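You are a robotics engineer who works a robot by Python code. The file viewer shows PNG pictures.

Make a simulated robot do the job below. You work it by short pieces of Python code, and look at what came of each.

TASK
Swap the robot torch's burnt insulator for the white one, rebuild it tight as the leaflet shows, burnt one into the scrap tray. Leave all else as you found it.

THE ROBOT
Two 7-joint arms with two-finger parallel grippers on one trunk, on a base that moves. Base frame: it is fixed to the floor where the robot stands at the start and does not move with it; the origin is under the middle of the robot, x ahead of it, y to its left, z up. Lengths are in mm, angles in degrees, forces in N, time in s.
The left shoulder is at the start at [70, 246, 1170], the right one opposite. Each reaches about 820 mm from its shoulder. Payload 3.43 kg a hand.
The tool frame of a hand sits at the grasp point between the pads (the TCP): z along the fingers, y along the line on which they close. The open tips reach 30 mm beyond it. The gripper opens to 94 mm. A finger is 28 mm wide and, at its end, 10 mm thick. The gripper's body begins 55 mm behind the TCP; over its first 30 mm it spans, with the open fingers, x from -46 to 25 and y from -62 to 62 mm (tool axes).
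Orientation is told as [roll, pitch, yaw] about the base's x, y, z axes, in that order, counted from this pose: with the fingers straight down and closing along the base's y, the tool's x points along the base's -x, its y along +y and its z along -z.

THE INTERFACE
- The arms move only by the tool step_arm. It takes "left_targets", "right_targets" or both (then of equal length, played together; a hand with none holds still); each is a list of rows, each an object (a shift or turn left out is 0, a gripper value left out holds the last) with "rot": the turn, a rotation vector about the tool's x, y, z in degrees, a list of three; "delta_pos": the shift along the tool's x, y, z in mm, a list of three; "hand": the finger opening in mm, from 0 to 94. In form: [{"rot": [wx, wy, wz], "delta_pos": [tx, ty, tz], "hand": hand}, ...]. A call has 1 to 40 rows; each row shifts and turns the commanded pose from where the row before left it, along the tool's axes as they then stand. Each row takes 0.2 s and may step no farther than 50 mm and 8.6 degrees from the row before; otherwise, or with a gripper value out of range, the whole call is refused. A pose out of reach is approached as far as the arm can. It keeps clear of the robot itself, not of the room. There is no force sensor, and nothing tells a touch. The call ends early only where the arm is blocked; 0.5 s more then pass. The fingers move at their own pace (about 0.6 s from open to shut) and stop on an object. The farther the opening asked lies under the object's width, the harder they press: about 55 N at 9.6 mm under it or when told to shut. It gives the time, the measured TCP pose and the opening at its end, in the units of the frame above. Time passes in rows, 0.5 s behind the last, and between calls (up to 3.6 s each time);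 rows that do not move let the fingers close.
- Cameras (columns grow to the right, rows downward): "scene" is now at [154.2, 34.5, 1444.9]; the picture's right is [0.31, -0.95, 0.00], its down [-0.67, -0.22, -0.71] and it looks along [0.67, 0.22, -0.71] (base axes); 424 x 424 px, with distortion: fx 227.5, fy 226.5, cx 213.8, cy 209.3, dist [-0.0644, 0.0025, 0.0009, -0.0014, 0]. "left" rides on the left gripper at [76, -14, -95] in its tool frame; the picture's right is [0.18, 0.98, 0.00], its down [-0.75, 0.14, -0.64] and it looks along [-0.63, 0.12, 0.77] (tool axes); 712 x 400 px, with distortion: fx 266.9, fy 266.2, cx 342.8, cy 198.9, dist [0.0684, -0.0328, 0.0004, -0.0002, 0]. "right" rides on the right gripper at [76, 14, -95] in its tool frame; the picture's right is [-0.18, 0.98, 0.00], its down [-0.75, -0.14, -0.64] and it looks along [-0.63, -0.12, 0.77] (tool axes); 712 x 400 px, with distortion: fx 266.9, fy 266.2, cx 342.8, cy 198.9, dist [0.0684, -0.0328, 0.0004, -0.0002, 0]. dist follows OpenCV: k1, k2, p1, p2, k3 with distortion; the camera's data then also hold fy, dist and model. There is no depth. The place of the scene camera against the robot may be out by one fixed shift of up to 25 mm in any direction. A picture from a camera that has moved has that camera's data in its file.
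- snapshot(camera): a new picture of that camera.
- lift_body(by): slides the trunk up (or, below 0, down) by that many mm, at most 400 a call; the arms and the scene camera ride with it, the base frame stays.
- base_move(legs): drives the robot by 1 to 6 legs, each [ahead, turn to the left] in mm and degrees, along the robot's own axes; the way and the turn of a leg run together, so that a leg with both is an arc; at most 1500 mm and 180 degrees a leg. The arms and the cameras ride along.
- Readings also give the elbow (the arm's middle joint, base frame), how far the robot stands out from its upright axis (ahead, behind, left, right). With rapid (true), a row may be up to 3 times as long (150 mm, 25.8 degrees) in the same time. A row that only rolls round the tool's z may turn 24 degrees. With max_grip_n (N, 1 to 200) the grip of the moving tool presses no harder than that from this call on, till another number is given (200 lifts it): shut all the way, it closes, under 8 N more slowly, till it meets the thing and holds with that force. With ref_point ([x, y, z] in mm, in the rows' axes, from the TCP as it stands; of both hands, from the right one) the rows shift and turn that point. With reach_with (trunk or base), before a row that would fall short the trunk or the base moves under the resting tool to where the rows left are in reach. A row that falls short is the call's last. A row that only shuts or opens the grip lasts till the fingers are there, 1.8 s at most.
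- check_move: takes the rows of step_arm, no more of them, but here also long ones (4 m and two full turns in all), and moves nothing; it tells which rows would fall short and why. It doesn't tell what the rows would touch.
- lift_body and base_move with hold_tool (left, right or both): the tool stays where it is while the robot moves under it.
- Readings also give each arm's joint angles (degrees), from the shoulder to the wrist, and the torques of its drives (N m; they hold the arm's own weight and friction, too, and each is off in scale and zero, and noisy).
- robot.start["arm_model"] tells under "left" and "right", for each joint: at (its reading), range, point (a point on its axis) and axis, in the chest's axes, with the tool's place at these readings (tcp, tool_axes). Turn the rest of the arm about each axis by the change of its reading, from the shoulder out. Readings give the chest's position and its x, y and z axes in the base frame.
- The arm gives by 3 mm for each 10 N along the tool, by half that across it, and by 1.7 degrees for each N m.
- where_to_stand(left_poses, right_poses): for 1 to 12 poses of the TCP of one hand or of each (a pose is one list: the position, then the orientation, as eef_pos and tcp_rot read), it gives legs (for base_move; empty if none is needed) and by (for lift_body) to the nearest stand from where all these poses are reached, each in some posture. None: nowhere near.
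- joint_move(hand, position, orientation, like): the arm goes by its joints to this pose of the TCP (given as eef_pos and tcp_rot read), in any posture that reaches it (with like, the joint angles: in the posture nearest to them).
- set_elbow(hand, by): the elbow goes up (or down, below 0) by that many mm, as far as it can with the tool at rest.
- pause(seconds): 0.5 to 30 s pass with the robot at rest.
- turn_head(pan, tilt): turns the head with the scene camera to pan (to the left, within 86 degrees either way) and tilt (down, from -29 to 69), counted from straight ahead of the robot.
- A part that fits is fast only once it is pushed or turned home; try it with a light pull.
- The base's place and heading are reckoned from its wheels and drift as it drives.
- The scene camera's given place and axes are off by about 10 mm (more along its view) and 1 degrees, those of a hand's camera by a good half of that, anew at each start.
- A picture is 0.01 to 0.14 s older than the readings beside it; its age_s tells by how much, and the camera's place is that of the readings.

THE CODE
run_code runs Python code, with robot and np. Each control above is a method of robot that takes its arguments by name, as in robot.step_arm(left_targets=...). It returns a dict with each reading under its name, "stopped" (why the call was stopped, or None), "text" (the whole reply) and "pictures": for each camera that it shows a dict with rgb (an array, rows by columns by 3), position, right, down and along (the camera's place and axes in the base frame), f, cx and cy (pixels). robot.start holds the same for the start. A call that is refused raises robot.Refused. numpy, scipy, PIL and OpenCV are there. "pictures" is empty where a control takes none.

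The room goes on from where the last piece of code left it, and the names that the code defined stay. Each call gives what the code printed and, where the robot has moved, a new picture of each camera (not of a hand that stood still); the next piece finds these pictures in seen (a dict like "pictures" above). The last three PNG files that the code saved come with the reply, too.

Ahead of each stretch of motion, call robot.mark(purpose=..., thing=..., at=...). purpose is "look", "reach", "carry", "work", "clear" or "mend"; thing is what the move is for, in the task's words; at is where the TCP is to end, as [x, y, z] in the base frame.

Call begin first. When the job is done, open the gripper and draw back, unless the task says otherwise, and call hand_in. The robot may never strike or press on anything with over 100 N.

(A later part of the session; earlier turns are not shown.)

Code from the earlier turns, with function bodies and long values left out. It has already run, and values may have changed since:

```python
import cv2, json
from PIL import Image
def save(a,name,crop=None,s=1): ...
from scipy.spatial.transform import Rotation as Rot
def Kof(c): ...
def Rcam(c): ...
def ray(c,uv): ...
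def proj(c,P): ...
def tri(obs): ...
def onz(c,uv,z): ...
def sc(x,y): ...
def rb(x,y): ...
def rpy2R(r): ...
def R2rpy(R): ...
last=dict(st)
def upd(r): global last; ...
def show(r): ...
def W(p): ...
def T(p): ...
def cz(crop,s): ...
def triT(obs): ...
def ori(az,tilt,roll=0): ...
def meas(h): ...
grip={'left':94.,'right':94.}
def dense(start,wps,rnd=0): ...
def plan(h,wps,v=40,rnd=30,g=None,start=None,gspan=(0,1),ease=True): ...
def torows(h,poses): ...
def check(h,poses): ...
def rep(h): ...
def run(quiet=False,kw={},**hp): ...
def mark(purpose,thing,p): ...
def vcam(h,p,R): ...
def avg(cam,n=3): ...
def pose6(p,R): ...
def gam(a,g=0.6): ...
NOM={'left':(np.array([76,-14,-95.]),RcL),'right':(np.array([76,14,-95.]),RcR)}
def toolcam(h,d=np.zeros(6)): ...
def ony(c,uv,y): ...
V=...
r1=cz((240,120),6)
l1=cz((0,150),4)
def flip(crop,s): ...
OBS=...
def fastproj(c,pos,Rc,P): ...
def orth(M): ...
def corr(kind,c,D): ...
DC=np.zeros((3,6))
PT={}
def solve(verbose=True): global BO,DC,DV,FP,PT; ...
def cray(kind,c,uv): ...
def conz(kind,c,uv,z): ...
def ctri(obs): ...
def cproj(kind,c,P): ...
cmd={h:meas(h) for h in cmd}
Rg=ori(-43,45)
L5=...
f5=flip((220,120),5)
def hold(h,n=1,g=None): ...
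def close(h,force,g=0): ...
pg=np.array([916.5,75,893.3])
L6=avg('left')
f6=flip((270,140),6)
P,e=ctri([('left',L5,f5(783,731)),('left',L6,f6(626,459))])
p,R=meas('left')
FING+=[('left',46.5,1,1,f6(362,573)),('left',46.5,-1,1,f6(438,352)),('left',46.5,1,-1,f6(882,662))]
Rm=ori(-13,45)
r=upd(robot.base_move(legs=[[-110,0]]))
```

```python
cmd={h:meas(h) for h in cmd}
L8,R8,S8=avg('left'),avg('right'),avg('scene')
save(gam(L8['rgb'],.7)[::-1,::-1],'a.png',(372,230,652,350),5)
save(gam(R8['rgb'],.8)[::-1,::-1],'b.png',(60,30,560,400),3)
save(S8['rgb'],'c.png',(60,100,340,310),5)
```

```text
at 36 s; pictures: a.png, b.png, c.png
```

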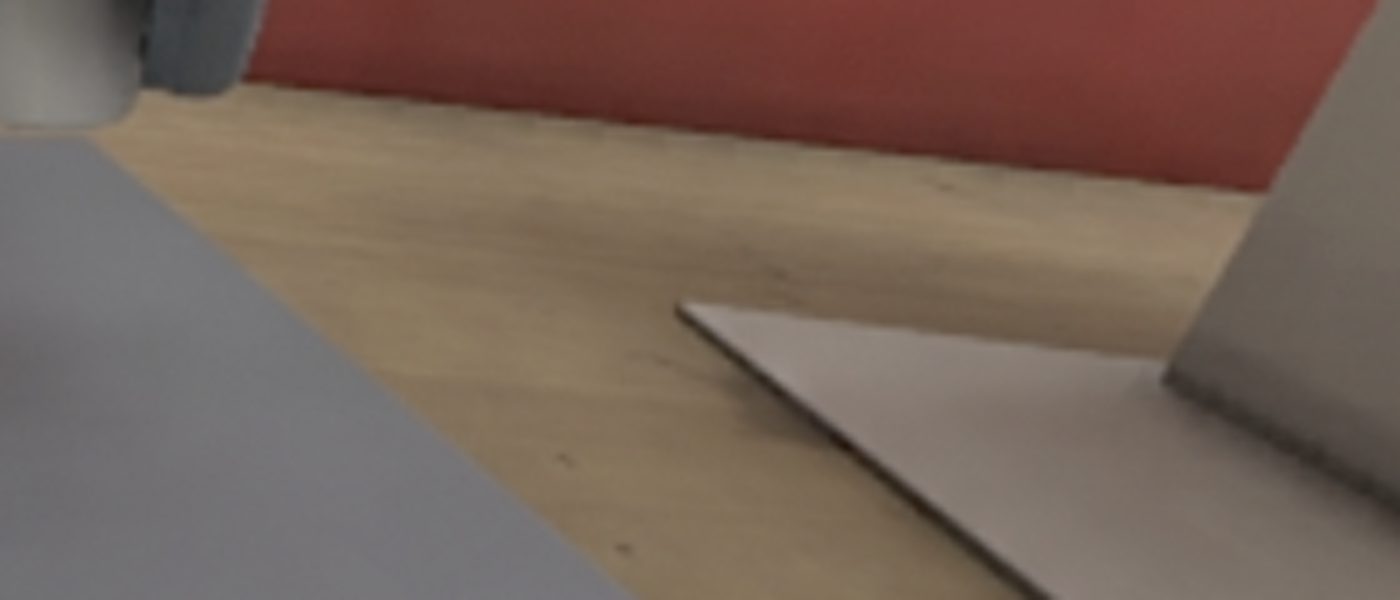

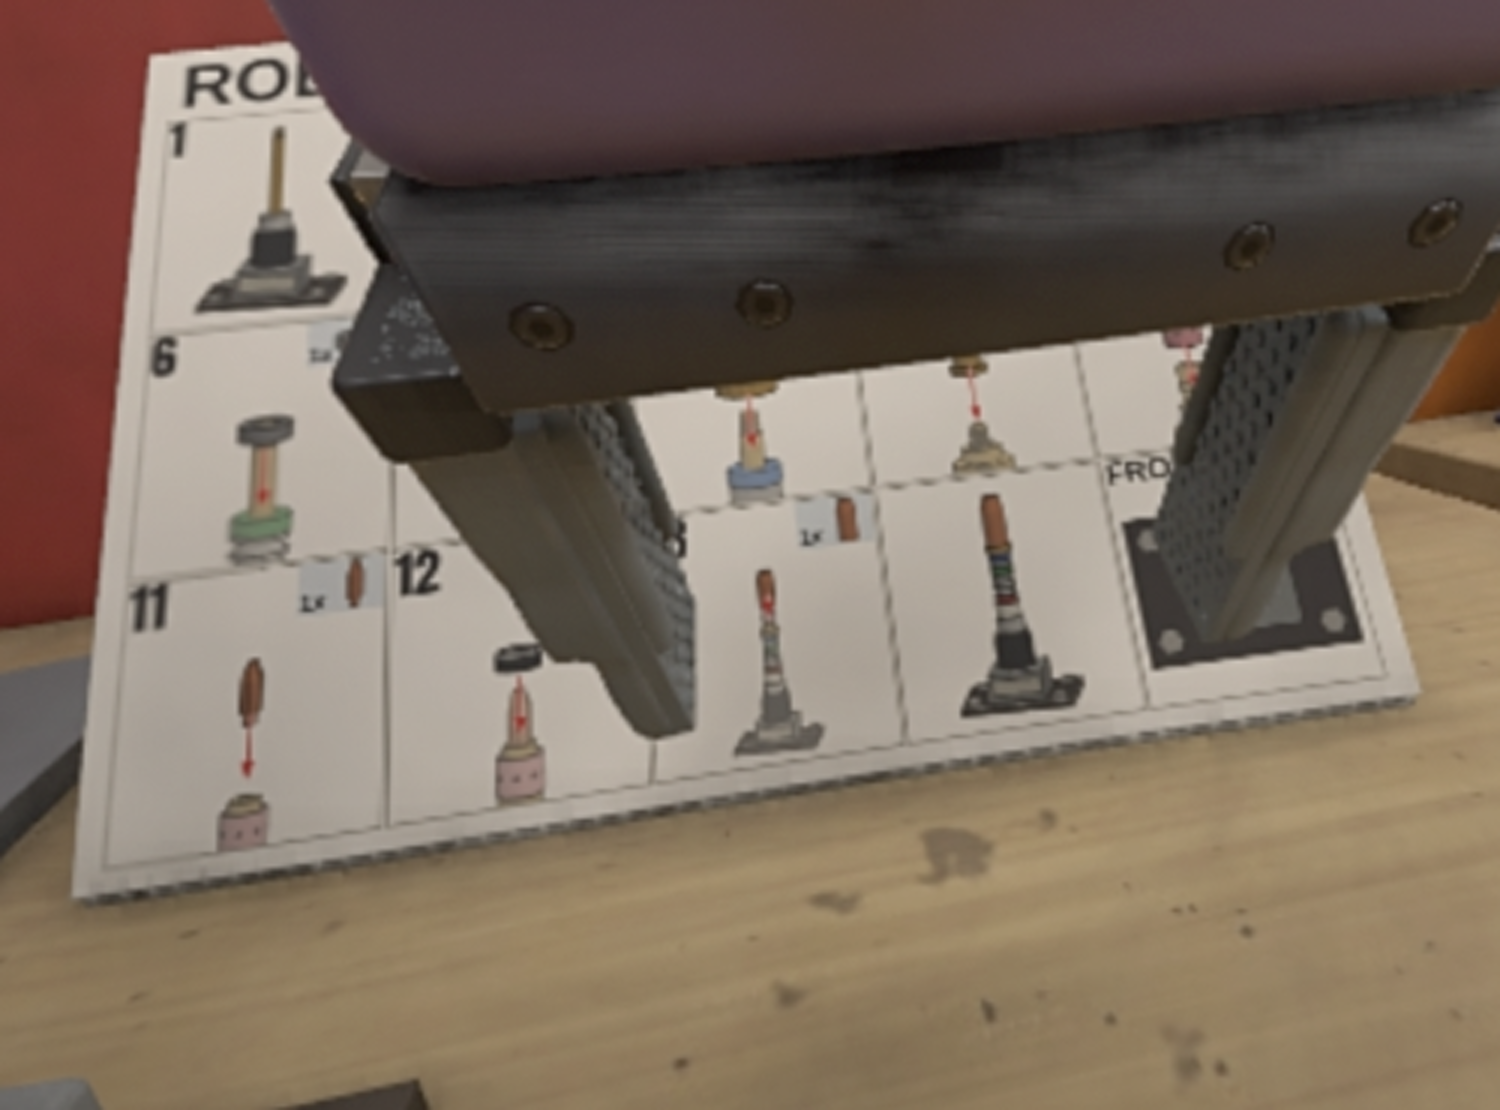

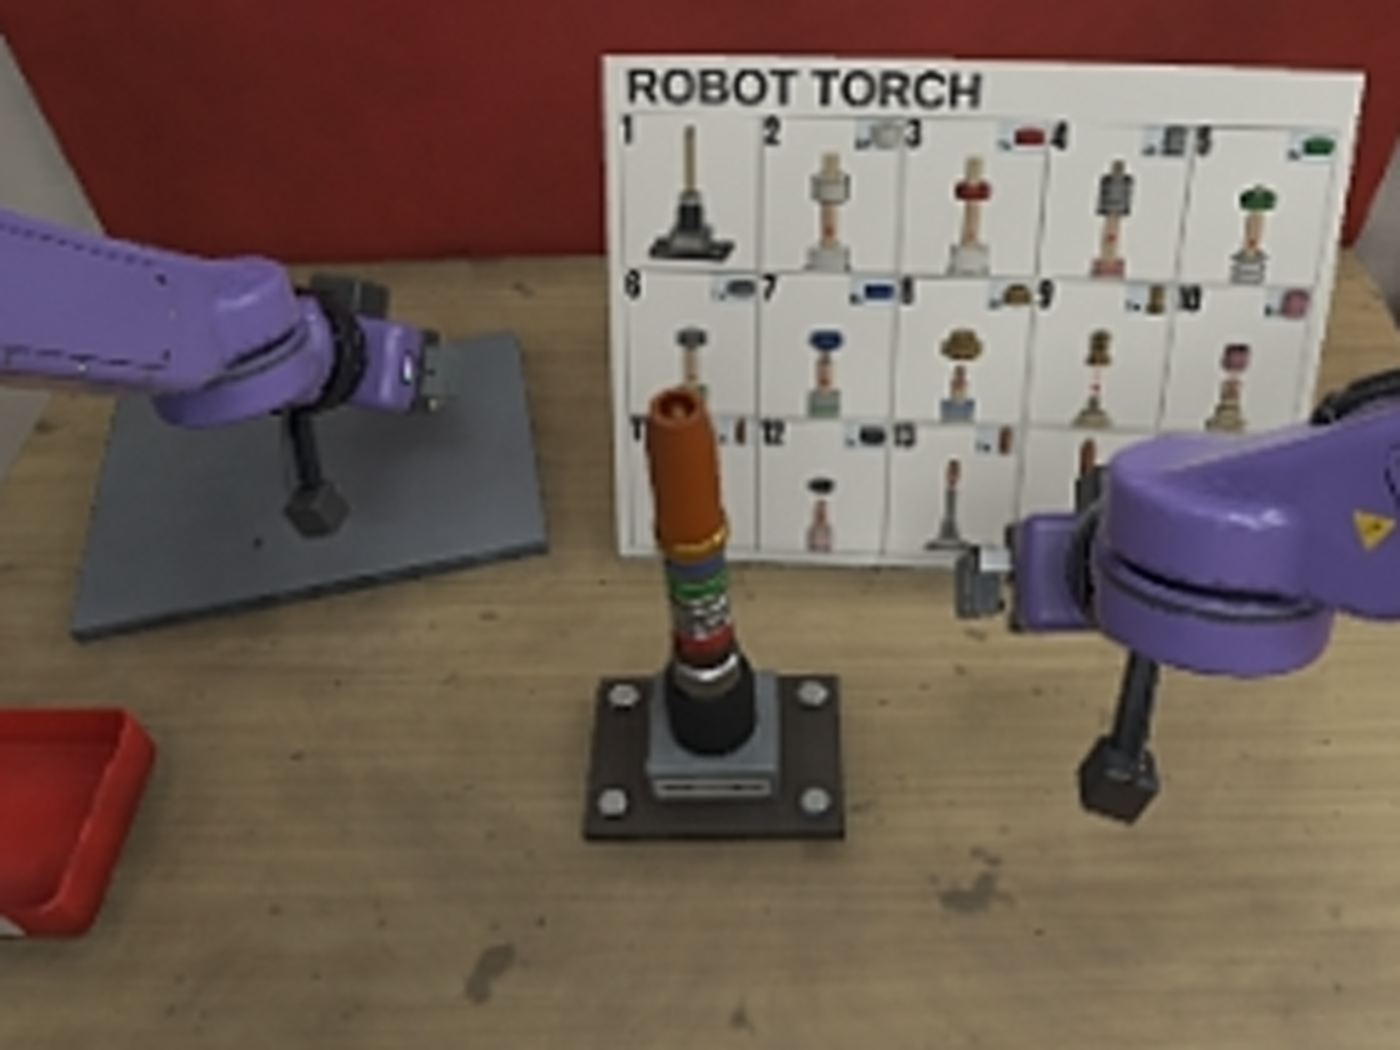

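```python
for k in V:
    if V[k][2]==0: V[k]=(V[k][0],V[k][1],3)
V['L8']=('left',L8,0);V['R8']=('right',R8,0);V['S8']=('scene',S8,0)
f8=flip((372,230),5);r8=flip((60,30),3);s8=cz((60,100),5)
def add(view,fn,**kw):
    for n,q in kw.items(): OBS.setdefault(n,{})[view]=fn(*q)
add('L8',f8,foot=(678,302),footb=(679,315),mBR=(88,137),strut=(1162,380),sp1=(776,273))
add('R8',r8,lfTL=(150,55),lfBR=(1420,692),g3=(388,551),g5=(153,338),g6=(876,489),lfBL=(72,895))
add('S8',s8,bFL=(612,802),bBL=(623,694),bFR=(816,800),bBR=(813,692),stain=(490,972),hole=(257,541),mFR=(547,541),mBR=(516,333),mFL=(72,631),lfTL=(603,56),g1=(759,271),g3=(757,418),g5=(626,268),nozz=(676,404),lfBL=(618,554))
add('L1',l1,lfBL=(403,176));add('R1',r1,lfBL=(952,675))
solve()
for n in ['bFL','bBL','bFR','bBR','stain','hole','mFR','mBR','mFL','nozz']: print(n,PT[n])
print(np.mean([PT[n] for n in ['bFL','bBL','bFR','bBR']],0))
```

```text
DC [[  4.077  -8.369 -11.044  -0.222   0.21   -0.172]
 [  3.68    0.513 -12.601  -0.189  -0.029   0.154]
 [  4.679   7.49    5.274  -0.081  -1.038   0.761]] 
sd [[0.399 0.734 0.985 0.129 0.14  0.095]
 [0.393 0.746 0.851 0.131 0.114 0.089]] 
FP [ 0.822  0.953 -0.716  0.073] BO [[-1.715  0.759 -0.506]
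 [ 0.154  2.129 -0.054]
 [-0.756  0.73  -0.103]]
finger err 1.9
[('S0', 10, 0.32, []), ('L0', 5, 0.39, []), ('R0', 6, 0.22, []), ('L1', 10, 0.43, []), ('R1', 8, 0.3, []), ('S2', 19, 0.34, []), ('R2', 5, 0.1, []), ('R3', 5, 0.2, []), ('L4', 6, 0.43, []), ('H3', 12, 0.59, [('g6', [2.1, -0.2])]), ('H2', 1, 0.58, []), ('L5', 6, 0.87, [('footb', [-0.4, 2.7])]), ('L6', 4, 2.54, [('foot', [-0.2, 4.0]), ('footb', [0.1, -6.0])]), ('L8', 5, 0.53, [('foot', [0.2, -1.5])]), ('R8', 6, 0.47, []), ('S8', 15, 0.23, [])]
bFL [483.009  91.498 874.877]
bBL [551.622  91.469 874.754]
bFR [482.778 -16.542 874.801]
bBR [550.543 -16.721 874.795]
stain [395.583 148.813 860.467]
hole [672.022 341.683 873.943]
mFR [669.106 152.902 873.624]
mBR [882.924 202.607 873.839]
mFL [601.995 441.659 873.79 ]
nozz [ 517.923   37.459 1130.575]
[516.988  37.426 874.807]
at 36 s; pictures: none, as the robot has not moved
```

```python
OBS['foot']['L6'],OBS['footb']['L6']=OBS['footb']['L6'],OBS['foot']['L6']
solve(False); print(PT['hole'],PT['stain'],PT['nozz'])
pw=np.array([755,240,906.2])
mark('carry','white insulator',pw)
run(left=plan('left',[(pw+[0,0,6],Rm)],v=20)+plan('left',[(pw,Rm)],v=3,start=(pw+[0,0,6],Rm),ease=False))
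L9=avg('left');save(gam(L9['rgb'],.8)[::-1,::-1],'a.png',(270,140,470,290),6)
```

```text
[671.942 341.667 873.976] [395.689 148.802 860.207] [ 518.005   37.428 1130.499]
left t 37.9 pos [756.136 239.875 907.8  ] err [ 1.136 -0.125  1.6  ] roterr [-0.129  0.1    0.071] grip 28.1 q [114.2, 22.0, 22.3, 77.8, 64.1, 7.4, -104.3] tq [14.15, -1.38, 6.09, -4.73, -0.06, -0.14, -0.05]
at 38 s; pictures: scene, left, a.png
```

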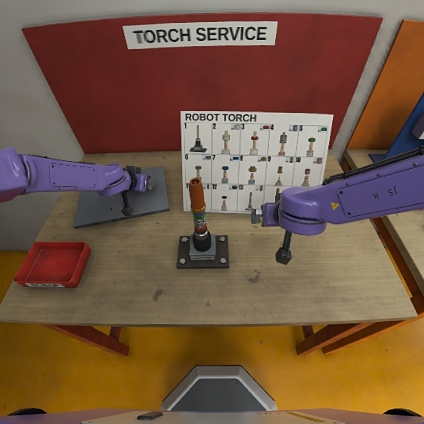

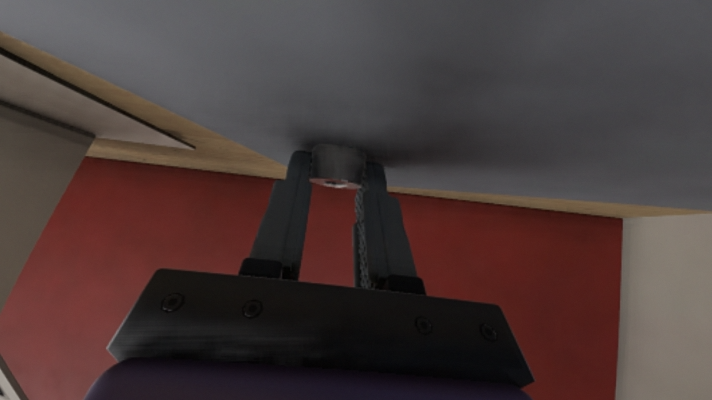

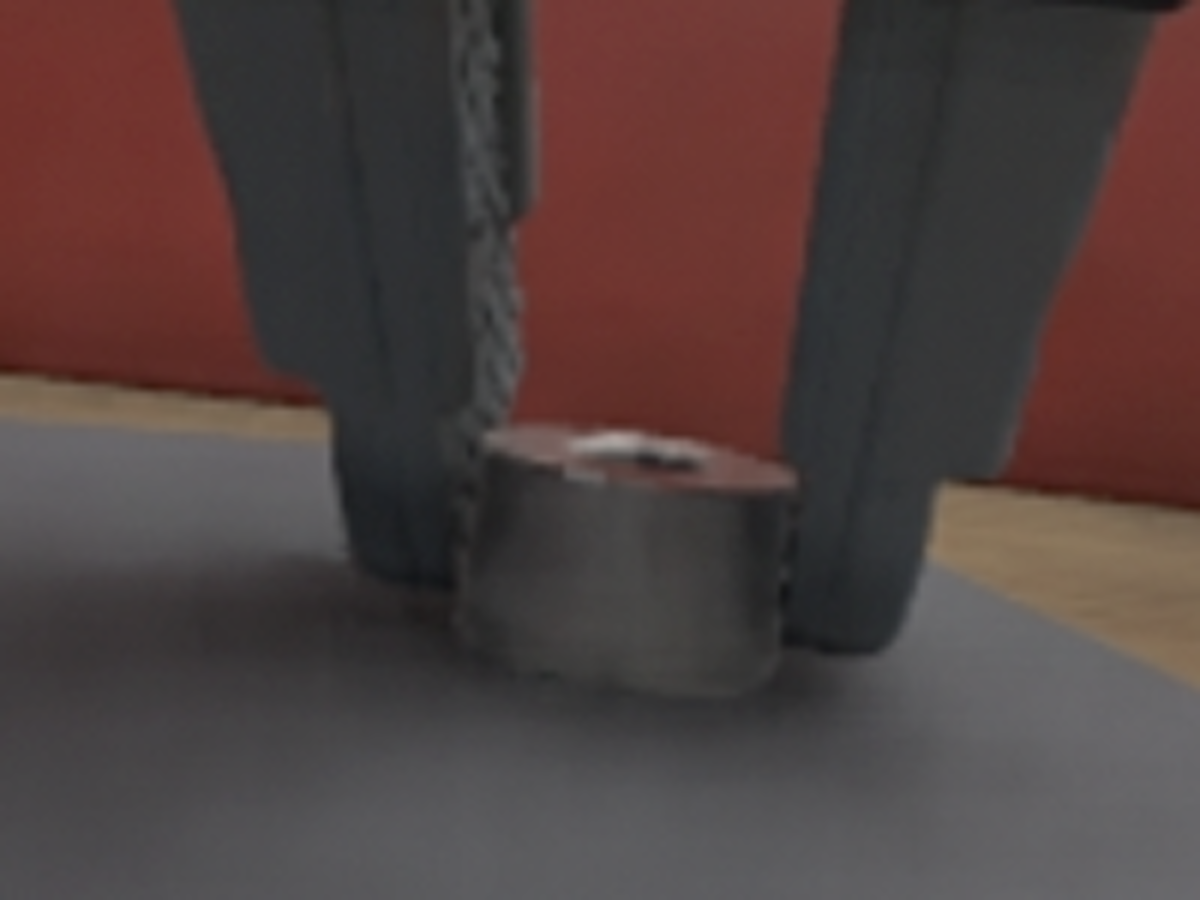

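```python
SP={'white':(meas('left')[0],Rm)}
mark('clear','white insulator',pw)
run(left=hold('left',1,44))
L10=avg('left');save(gam(L10['rgb'],.8)[::-1,::-1],'a.png',(270,140,470,290),6)
AX=np.array([517.5,37.4])
def ax(z,d=(0,0)): return np.array([AX[0]+d[0],AX[1]+d[1],z])
def td(yaw): return ori(yaw,90)
def obs_pose(h,az,tilt,dist,zc,off=0):
    "camera at dist from the axis, height zc, seeing the axis in direction az; hand points off degrees to the side"
    R=ori(az+off,tilt); c=np.array([AX[0]-dist*np.cos(np.radians(az)),AX[1]-dist*np.sin(np.radians(az)),zc]); return c-R@NOM[h][0],R
po,Ro=obs_pose('left',-55,42,205,1085); print(po)
pl=plan('left',[(pw-50*Rm[:,2]+[0,0,10],Rm),([520,190,1050],ori(-48,43)),(po,Ro)],rnd=40,g=94,gspan=(.2,.8))
pr=plan('right',[([530,-130,1130],ori(-40,80)),([520,-60,1195],td(-110)),(ax(1185),td(-180))],rnd=60,v=46,g=50)
print(len(pl),len(pr))
n=max(len(pl),len(pr)); pad=lambda q:q+[(q[-1][0],q[-1][1],None)]*(n-len(q))
print(robot.check_move(left_targets=torows('left',pad(pl)),right_targets=torows('right',pad(pr)))['text'])
```

```text
left t 38.5 pos [756.66  240.088 906.3  ] err [1.66  0.088 0.1  ] roterr [-0.129  0.1    0.071] grip 44.2 q [113.8, 22.4, 22.8, 77.8, 63.3, 7.9, -104.2] tq [14.76, -1.19, 6.97, -4.82, -0.1, -0.14, 0.0]
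[ 481.047  113.868 1077.912]
11 25
every row is in reach
at 38 s; pictures: scene, left, a.png
```

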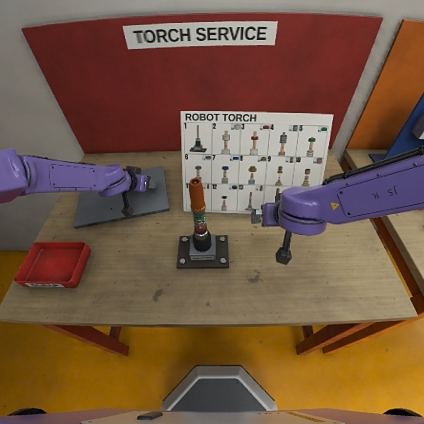

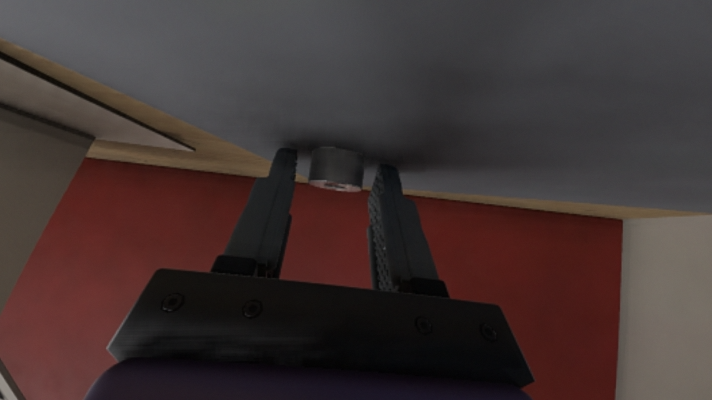

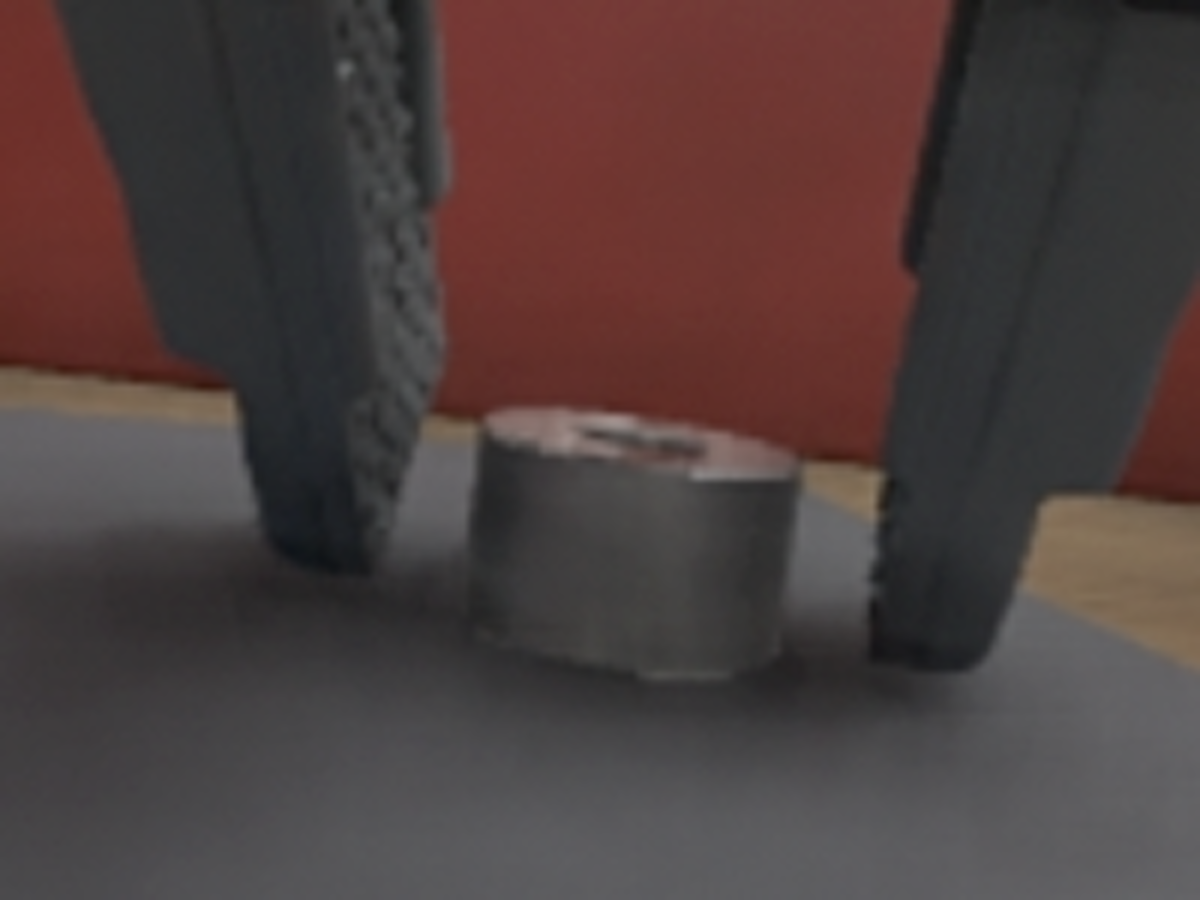

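```python
pl=plan('left',[(pw-50*Rm[:,2]+[0,0,10],Rm),([520,190,1050],ori(-48,43)),(po,Ro)],rnd=40,g=94,gspan=(.2,.8),v=22)
mark('reach','nozzle of the robot torch',ax(1110))
run(left=pl,right=pr)
L11,R11=avg('left'),avg('right')
save(gam(L11['rgb'],.8)[::-1,::-1],'a.png',(270,120,470,400),4)
```

```text
left t 44.3 pos [ 483.034  112.724 1076.1  ] err [ 1.986 -1.144 -1.812] roterr [-0.174  0.    -0.067] grip 93.8 q [169.3, 31.2, 12.4, 137.4, 41.2, -10.0, -90.5] tq [7.3, -2.72, 5.9, -4.73, 0.06, -0.11, -0.07]
right t 44.3 pos [ 519.947   36.666 1185.4  ] err [ 2.447 -0.734  0.4  ] roterr [-0.099 -0.3    0.2  ] grip 50.0 q [150.0, -6.3, 44.3, 74.7, 134.7, 95.5, 16.4] tq [12.5, 5.99, 3.18, -7.24, -0.17, 0.12, -0.06]
at 44 s; pictures: scene, right, left, a.png
```

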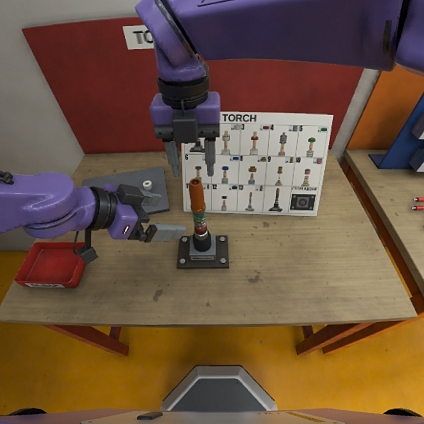

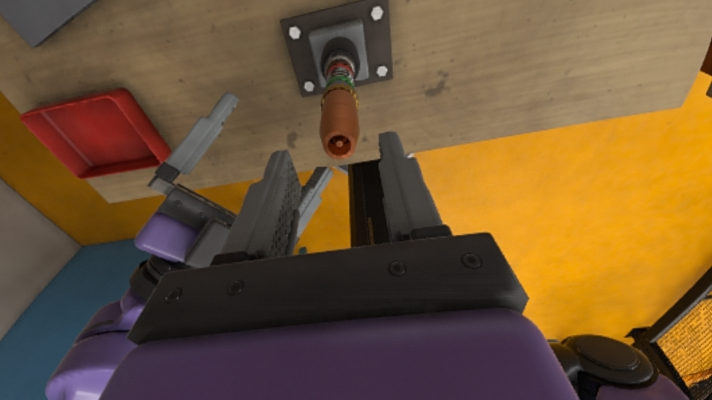

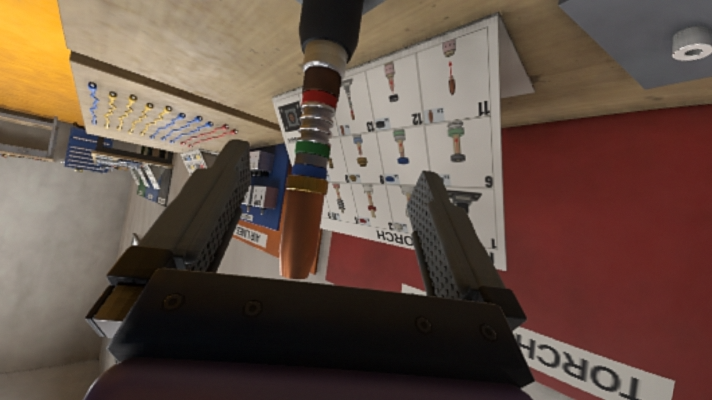

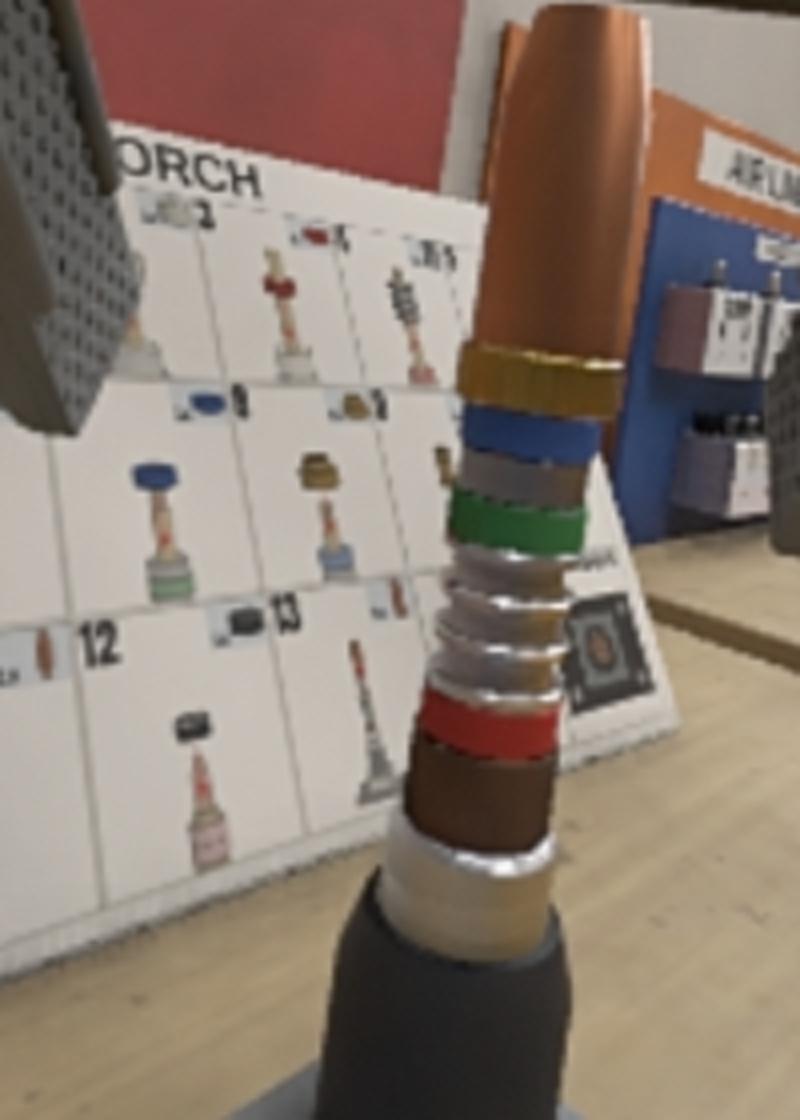

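```python
def side(kind,c,z0,z1,half=30,s=8,center=None,g=.8,tick=10):
    "picture warped onto the upright plane through the axis"
    A=AX if center is None else np.array(center[:2]); pos,_=corr(kind,c,DC); d=A-pos[:2]; d/=np.linalg.norm(d); rt=np.array([d[1],-d[0]])
    xs=(np.arange(int(2*half*s))+.5)/s-half; zs=z1-(np.arange(int((z1-z0)*s))+.5)/s; X,Z=np.meshgrid(xs,zs)
    P=np.stack([A[0]+X*rt[0],A[1]+X*rt[1],Z],-1).reshape(-1,3); uv=cproj(kind,c,P).reshape(*X.shape,2).astype(np.float32)
    im=cv2.remap(gam(c['rgb'],g),uv[...,0],uv[...,1],cv2.INTER_CUBIC); im=np.ascontiguousarray(im); H,Wd=im.shape[:2]
    for z in range(int(np.ceil(z0)),int(z1)+1):
        y=int(round((z1-z)*s-.5)); ln=22 if z%tick==0 else (12 if z%5==0 else 5)
        if z%5==0 or s>=7: cv2.line(im,(0,y),(ln,y),(255,255,0),1);cv2.line(im,(Wd-ln,y),(Wd,y),(255,255,0),1)
        if z%tick==0: cv2.putText(im,str(z),(24,y+4),0,.42,(255,255,0),1)
    for x in range(-int(half)//5*5,int(half)+1,5):
        xx=int(round((x+half)*s-.5)); ln=16 if x==0 else 7
        cv2.line(im,(xx,0),(xx,ln),(0,255,255),1);cv2.line(im,(xx,H-ln),(xx,H),(0,255,255),1)
    for y in range(0,H,12): im[y:y+2,int(half*s)]=(0,255,255)
    return im
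def put(name,*ims):
    H=max(i.shape[0] for i in ims); Image.fromarray(np.hstack([np.pad(i,((0,H-i.shape[0]),(0,4),(0,0))) for i in ims])).save(name)
put('a.png',side('left',L11,1030,1140,30,9),side('left',L11,935,1045,30,9))
save(gam(R11['rgb'],.8),'b.png',(260,0,420,180),7)
```

```text
at 44 s; pictures: a.png, b.png
```

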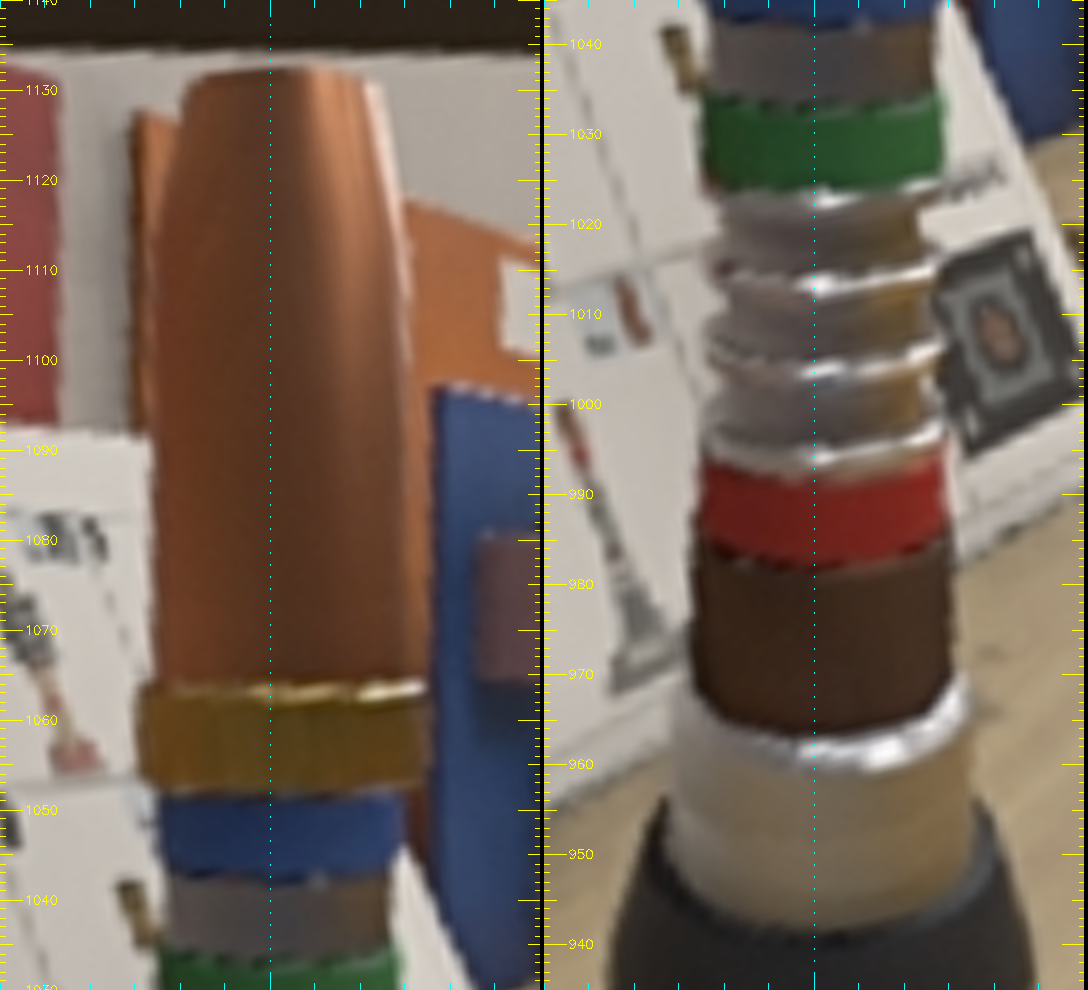

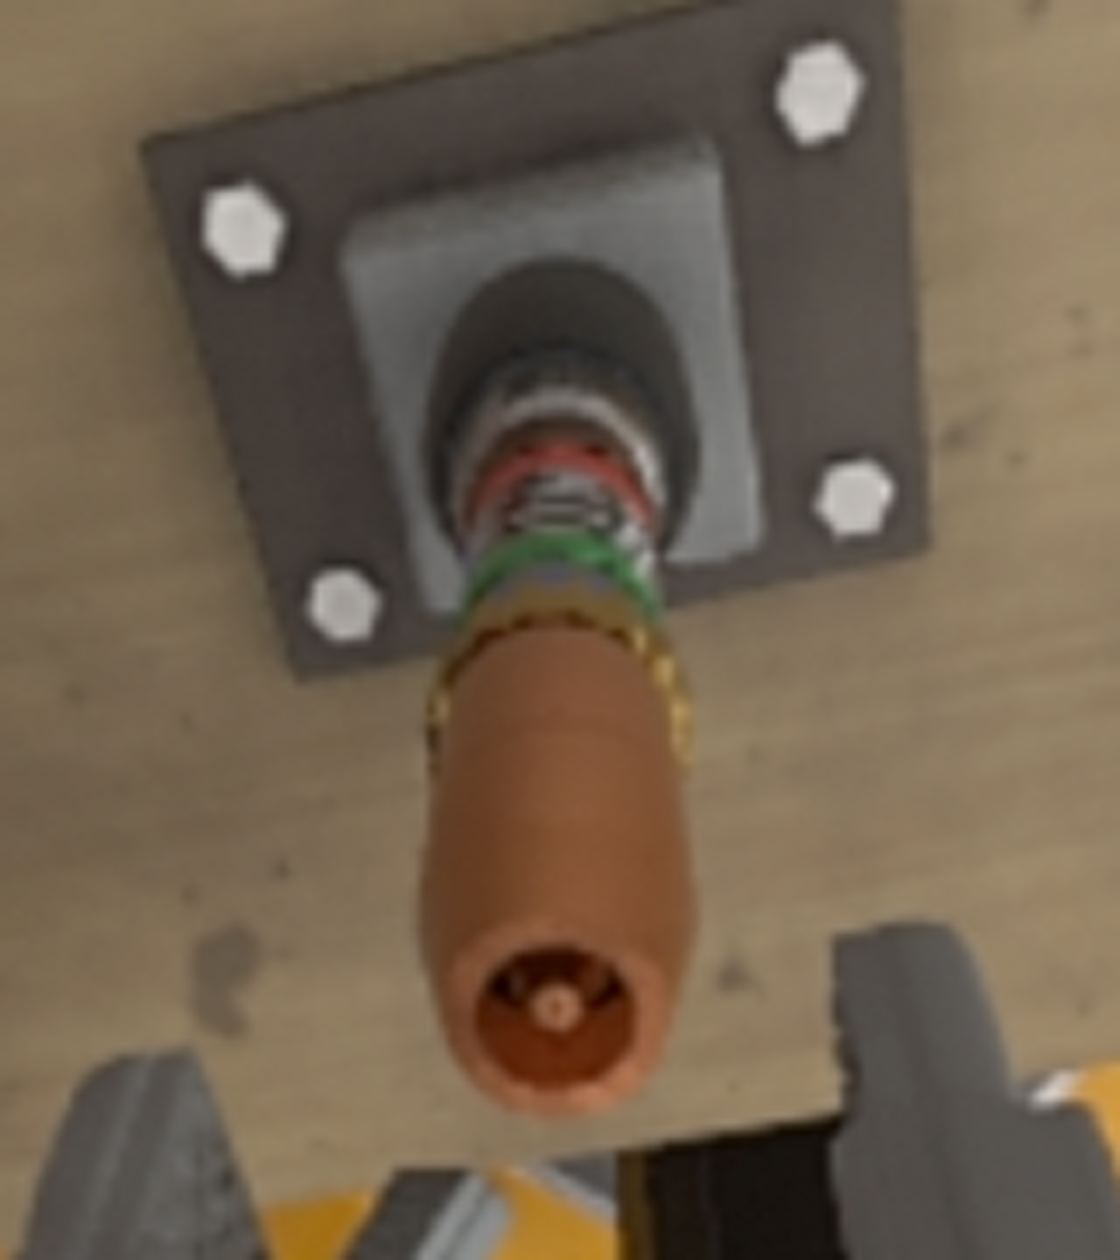

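```python
V['L11']=('left',L11,0);V['R11']=('right',R11,0)
r11=cz((260,0),7);l11=flip((270,120),4)
add('R11',r11,bBL=(243,229),bBR=(820,91),bFL=(343,604),bFR=(854,497),nozz=(555,1016),stain=(224,978))
add('L11',l11,nozz=(592,13),lfBR=(679,722))
OBS['lfBL']['L11']=(497,14);OBS['lfTL']['L11']=(506.5,270);OBS['foot']['L11']=(534.5,92);OBS['mFR']['R11']=(32,47)
FING+=[('right',50,1,-1,r11(190,1048)),('right',50,1,1,r11(835,937))]
for n in ['lfBL','lfTL','foot','lfBR','g3','g5']: print(n,cproj('left',L11,PT[n]),OBS[n].get('L11'))
print(cproj('right',R11,PT['mFR']))
save(gam(L11['rgb'],.8),'a.png',(400,0,600,290),4)
```

```text
lfBL [[498.222  14.959]] (497, 14)
lfTL [[505.846 270.364]] (506.5, 270)
foot [[534.385  92.054]] (534.5, 92)
lfBR [[270.487  97.899]] (271.625, 98.875)
g3 [[423.811 124.816]] None
g5 [[492.688 187.836]] None
[[204.524 -83.35 ]]
at 44 s; pictures: a.png
```

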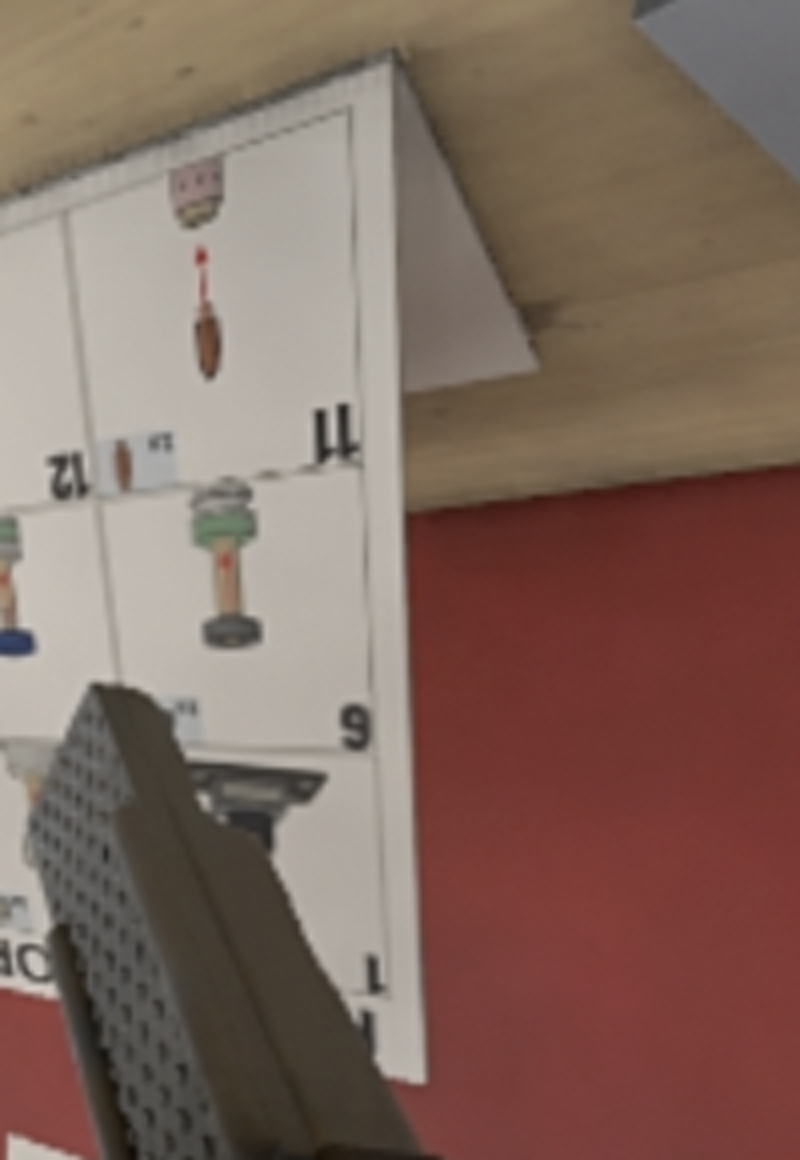

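```python
del OBS['mFR']['R11']; OBS['mFL']['R11']=(32,47)
add('L11',cz((400,0),4),lfBL=(394,59),lfTL=(426,1083),foot=(540,369),g3=(98,502),g5=(373,752),mFR=(633,22))
solve()
for n in ['bFL','bBL','bFR','bBR','stain','hole','nozz']: print(n,PT[n])
print(np.mean([PT[n] for n in ['bFL','bBL','bFR','bBR']],0))
put('a.png',side('left',L11,945,1140,30,5),side('right',R11,945,1140,30,5),side('scene',S8,945,1140,30,5))
```

```text
DC [[  4.182  -7.848 -10.95   -0.157   0.156  -0.153]
 [  3.631   0.745 -12.407  -0.203   0.023   0.133]
 [  5.293   7.834   5.559  -0.04   -1.082   0.704]] 
sd [[0.308 0.664 0.638 0.091 0.103 0.074]
 [0.273 0.696 0.602 0.09  0.081 0.07 ]] 
FP [ 0.79   0.955 -0.883 -0.226] BO [[-1.332 -0.664 -0.41 ]
 [-0.325 -0.773  0.164]
 [-0.54  -1.252  0.053]]
finger err 2.0
[('S0', 10, 0.32, []), ('L0', 5, 0.44, []), ('R0', 6, 0.22, []), ('L1', 10, 0.52, []), ('R1', 8, 0.32, []), ('S2', 19, 0.32, []), ('R2', 5, 0.12, []), ('R3', 5, 0.21, []), ('L4', 6, 0.35, []), ('H3', 12, 0.58, [('g6', [2.1, -0.3])]), ('H2', 1, 0.71, []), ('L5', 6, 0.16, []), ('L6', 4, 0.17, []), ('L8', 5, 0.26, []), ('R8', 6, 0.51, []), ('S8', 15, 0.23, []), ('L11', 8, 0.28, []), ('R11', 7, 0.24, [])]
bFL [482.923  90.876 875.36 ]
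bBL [551.087  91.044 875.309]
bFR [483.081 -17.087 875.277]
bBR [551.049 -17.087 875.239]
stain [395.984 147.982 860.29 ]
hole [670.732 341.235 874.735]
nozz [ 517.087   36.793 1131.027]
[517.035  36.936 875.296]
at 44 s; pictures: a.png
```

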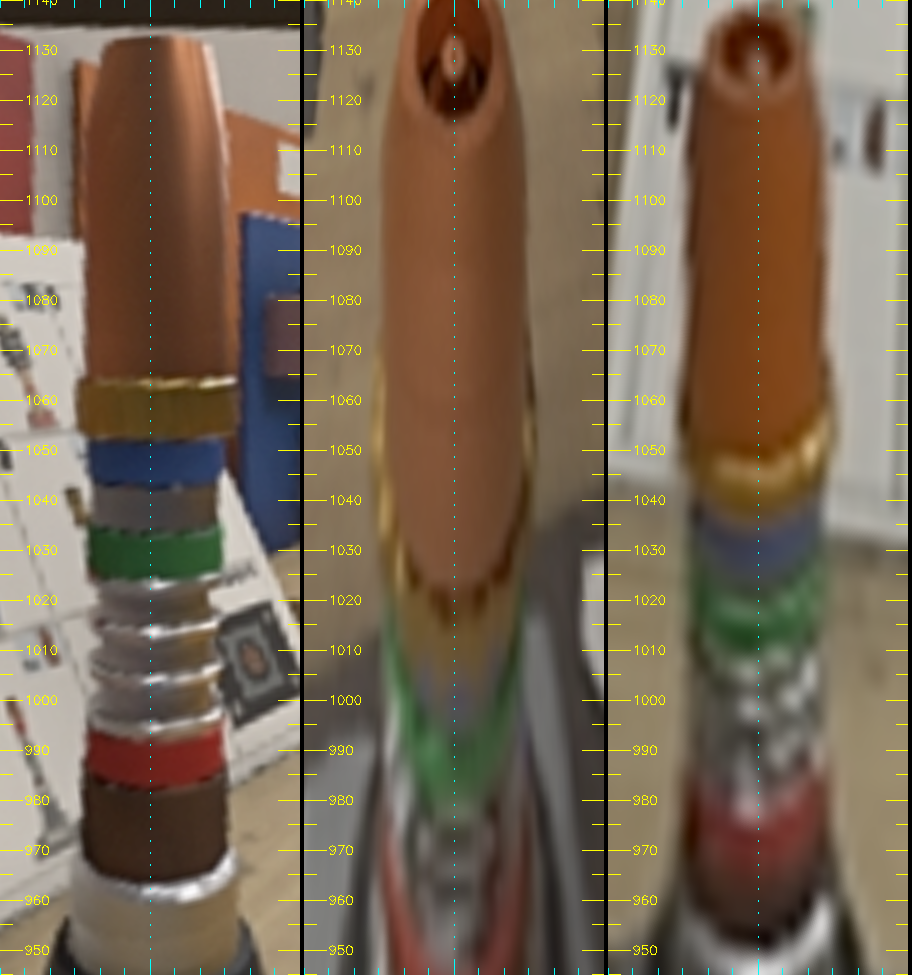

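```python
AX=np.array([517.05,36.85])
def err(h): return meas(h)[0]-cmd[h][0]
def rebase(h,k=1.0,rot=False):
    "take the present miss as an offset of my book-keeping"
    p,R=meas(h); Rc=cmd[h][1]
    if rot: Rc=Rc@Rot.from_rotvec(k*Rot.from_matrix(Rc.T@R).as_rotvec()).as_matrix()
    cmd[h]=(cmd[h][0]+k*(p-cmd[h][0]),Rc)
rebase('right',.7,rot=True)
mark('reach','nozzle of the robot torch',ax(1110))
run(right=plan('right',[(ax(1110),td(-180))],v=22,g=42))
L12=avg('left'); put('a.png',side('left',L12,1040,1140,45,8))
```

```text
right t 46.1 pos [ 516.61   36.99 1108.5 ] err [-0.44  0.14 -1.5 ] roterr [-0.2 -0.1 -0.1] grip 41.8 q [145.7, -5.5, 44.3, 83.6, 135.4, 81.4, 25.5] tq [12.33, 6.29, 3.77, -6.26, -0.08, -0.03, 0.0]
at 46 s; pictures: scene, right, a.png
```

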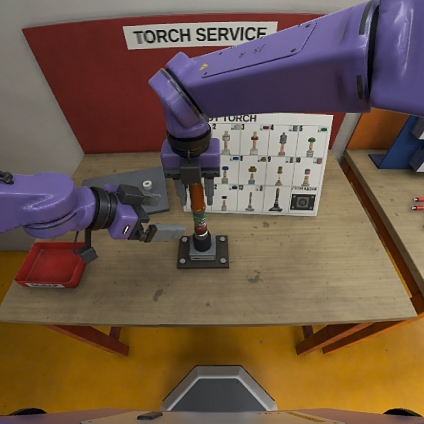

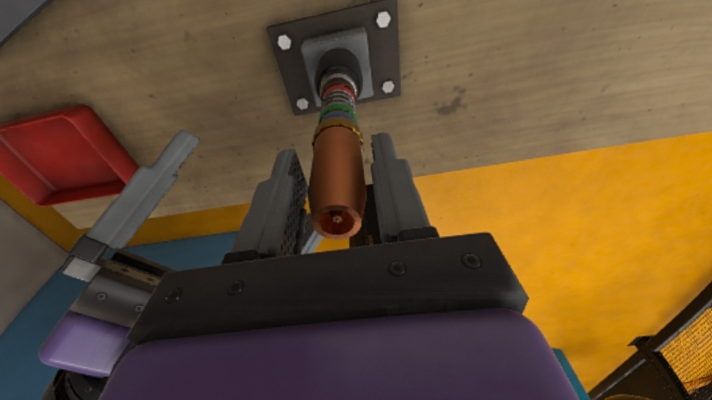

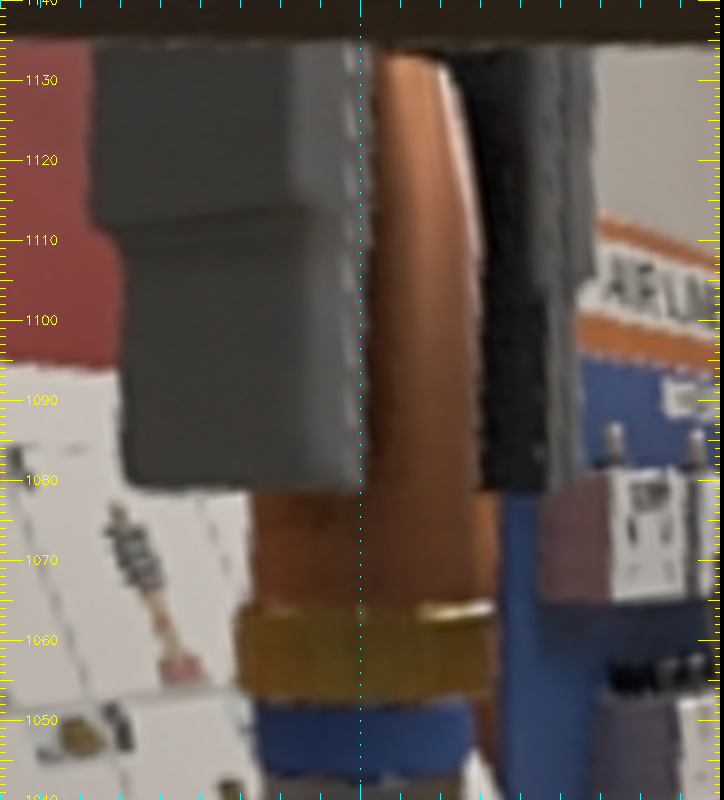

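```python
mark('work','nozzle',ax(1114))
close('right',45)
noz_grip=meas('right')
p0=cmd['right'][0].copy()
run(right=[(p0+[0,0,dz],cmd['right'][1],None) for dz in (1.5,3,4)])
L13=avg('left'); put('a.png',side('left',L13,1040,1140,45,8))
```

```text
right t 46.9 pos [ 516.823   36.466 1108.4  ] err [-0.227 -0.384 -1.6  ] roterr [-0.2 -0.1 -0.1] grip 28.5 q [145.7, -5.5, 44.3, 83.6, 135.4, 81.4, 25.5] tq [12.59, 6.45, 3.93, -6.38, -0.04, -0.08, -0.05]
right t 47.7 pos [ 516.954   36.519 1108.4  ] err [-0.096 -0.331 -5.6  ] roterr [-0.3   -0.2   -0.001] grip 28.5 q [145.7, -5.6, 44.3, 83.5, 135.3, 81.8, 25.4] tq [16.01, 8.54, 4.88, -9.51, -0.17, -0.3, -0.07]
at 48 s; pictures: scene, right, a.png
```

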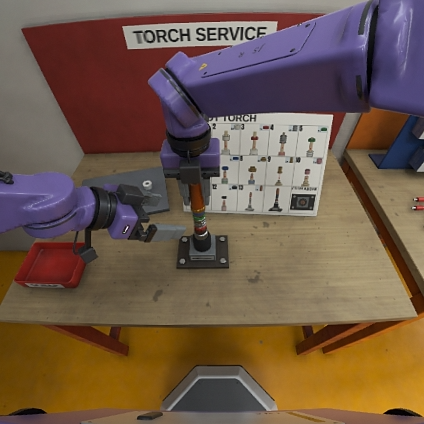

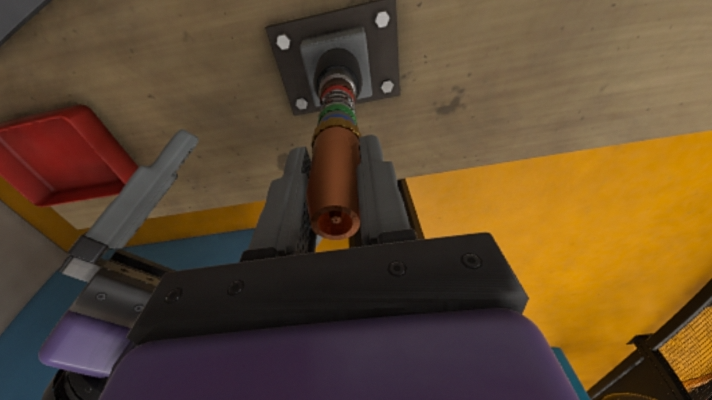

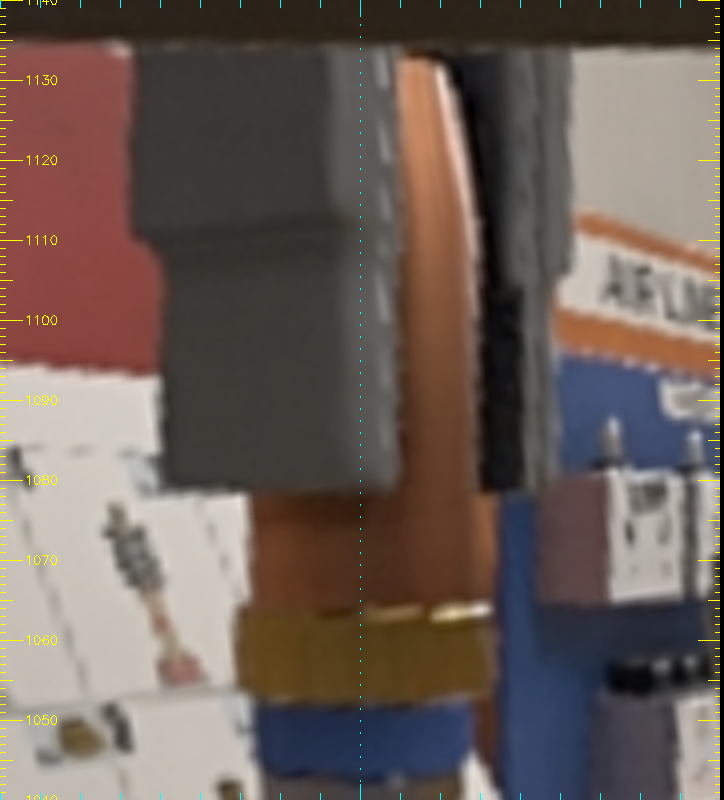

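```python
yaw={'right':-180.,'left':0.}
def myaw(h):
    R=meas(h)[1]; y=np.degrees(np.arctan2(-R[1,0],-R[0,0])); return yaw[h]+((y-yaw[h]+180)%360-180)
def brief(h):
    p,R=meas(h); print('%s yaw %.1f (lag %.2f) z %.1f (dz %.1f) xy-AX %s grip %.1f J7 %.0f tq7 %.2f tq1 %.1f'%(h[0],myaw(h),myaw(h)-yaw[h],p[2],p[2]-cmd[h][0][2],(p[:2]-AX).round(2),last[h+'_grip_width'],last[h+'_joint angles'][6],last[h+'_joint torques'][6],last[h+'_joint torques'][0]))
def twist_poses(h,d,dz=0,step=8.4,g=None,gspan=(0,1)):
    n=max(1,int(np.ceil(abs(d)/step))); p=cmd[h][0]; R=cmd[h][1]; out=[]
    for i in range(1,n+1):
        t=i/n; gg=None if g is None else grip[h]+(g-grip[h])*float(np.clip((t-gspan[0])/(gspan[1]-gspan[0]),0,1))
        out.append((p+[0,0,dz*t],R@Rot.from_euler('z',-d*t,degrees=True).as_matrix(),gg))
    return out
def twist(h,d,dz=0,step=8.4,**k):
    r=run(quiet=True,**{h:twist_poses(h,d,dz,step,**k)}); yaw[h]+=d; brief(h); return r
mark('work','nozzle',ax(1110))
twist('right',1.0,-3.5)
twist('right',4,0,step=2)
twist('right',25,0.3,step=6)
```

```text
r yaw -179.0 (lag 0.00) z 1108.6 (dz -1.9) xy-AX [-0.17 -0.52] grip 28.5 J7 25 tq7 -0.13 tq1 14.0
r yaw -175.2 (lag -0.20) z 1108.7 (dz -1.8) xy-AX [-0.23 -0.38] grip 28.5 J7 21 tq7 -0.17 tq1 13.8
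r yaw -150.4 (lag -0.40) z 1109.6 (dz -1.2) xy-AX [ 1.01 -0.8 ] grip 28.5 J7 -2 tq7 -0.12 tq1 13.4
at 51 s; pictures: scene, right
```

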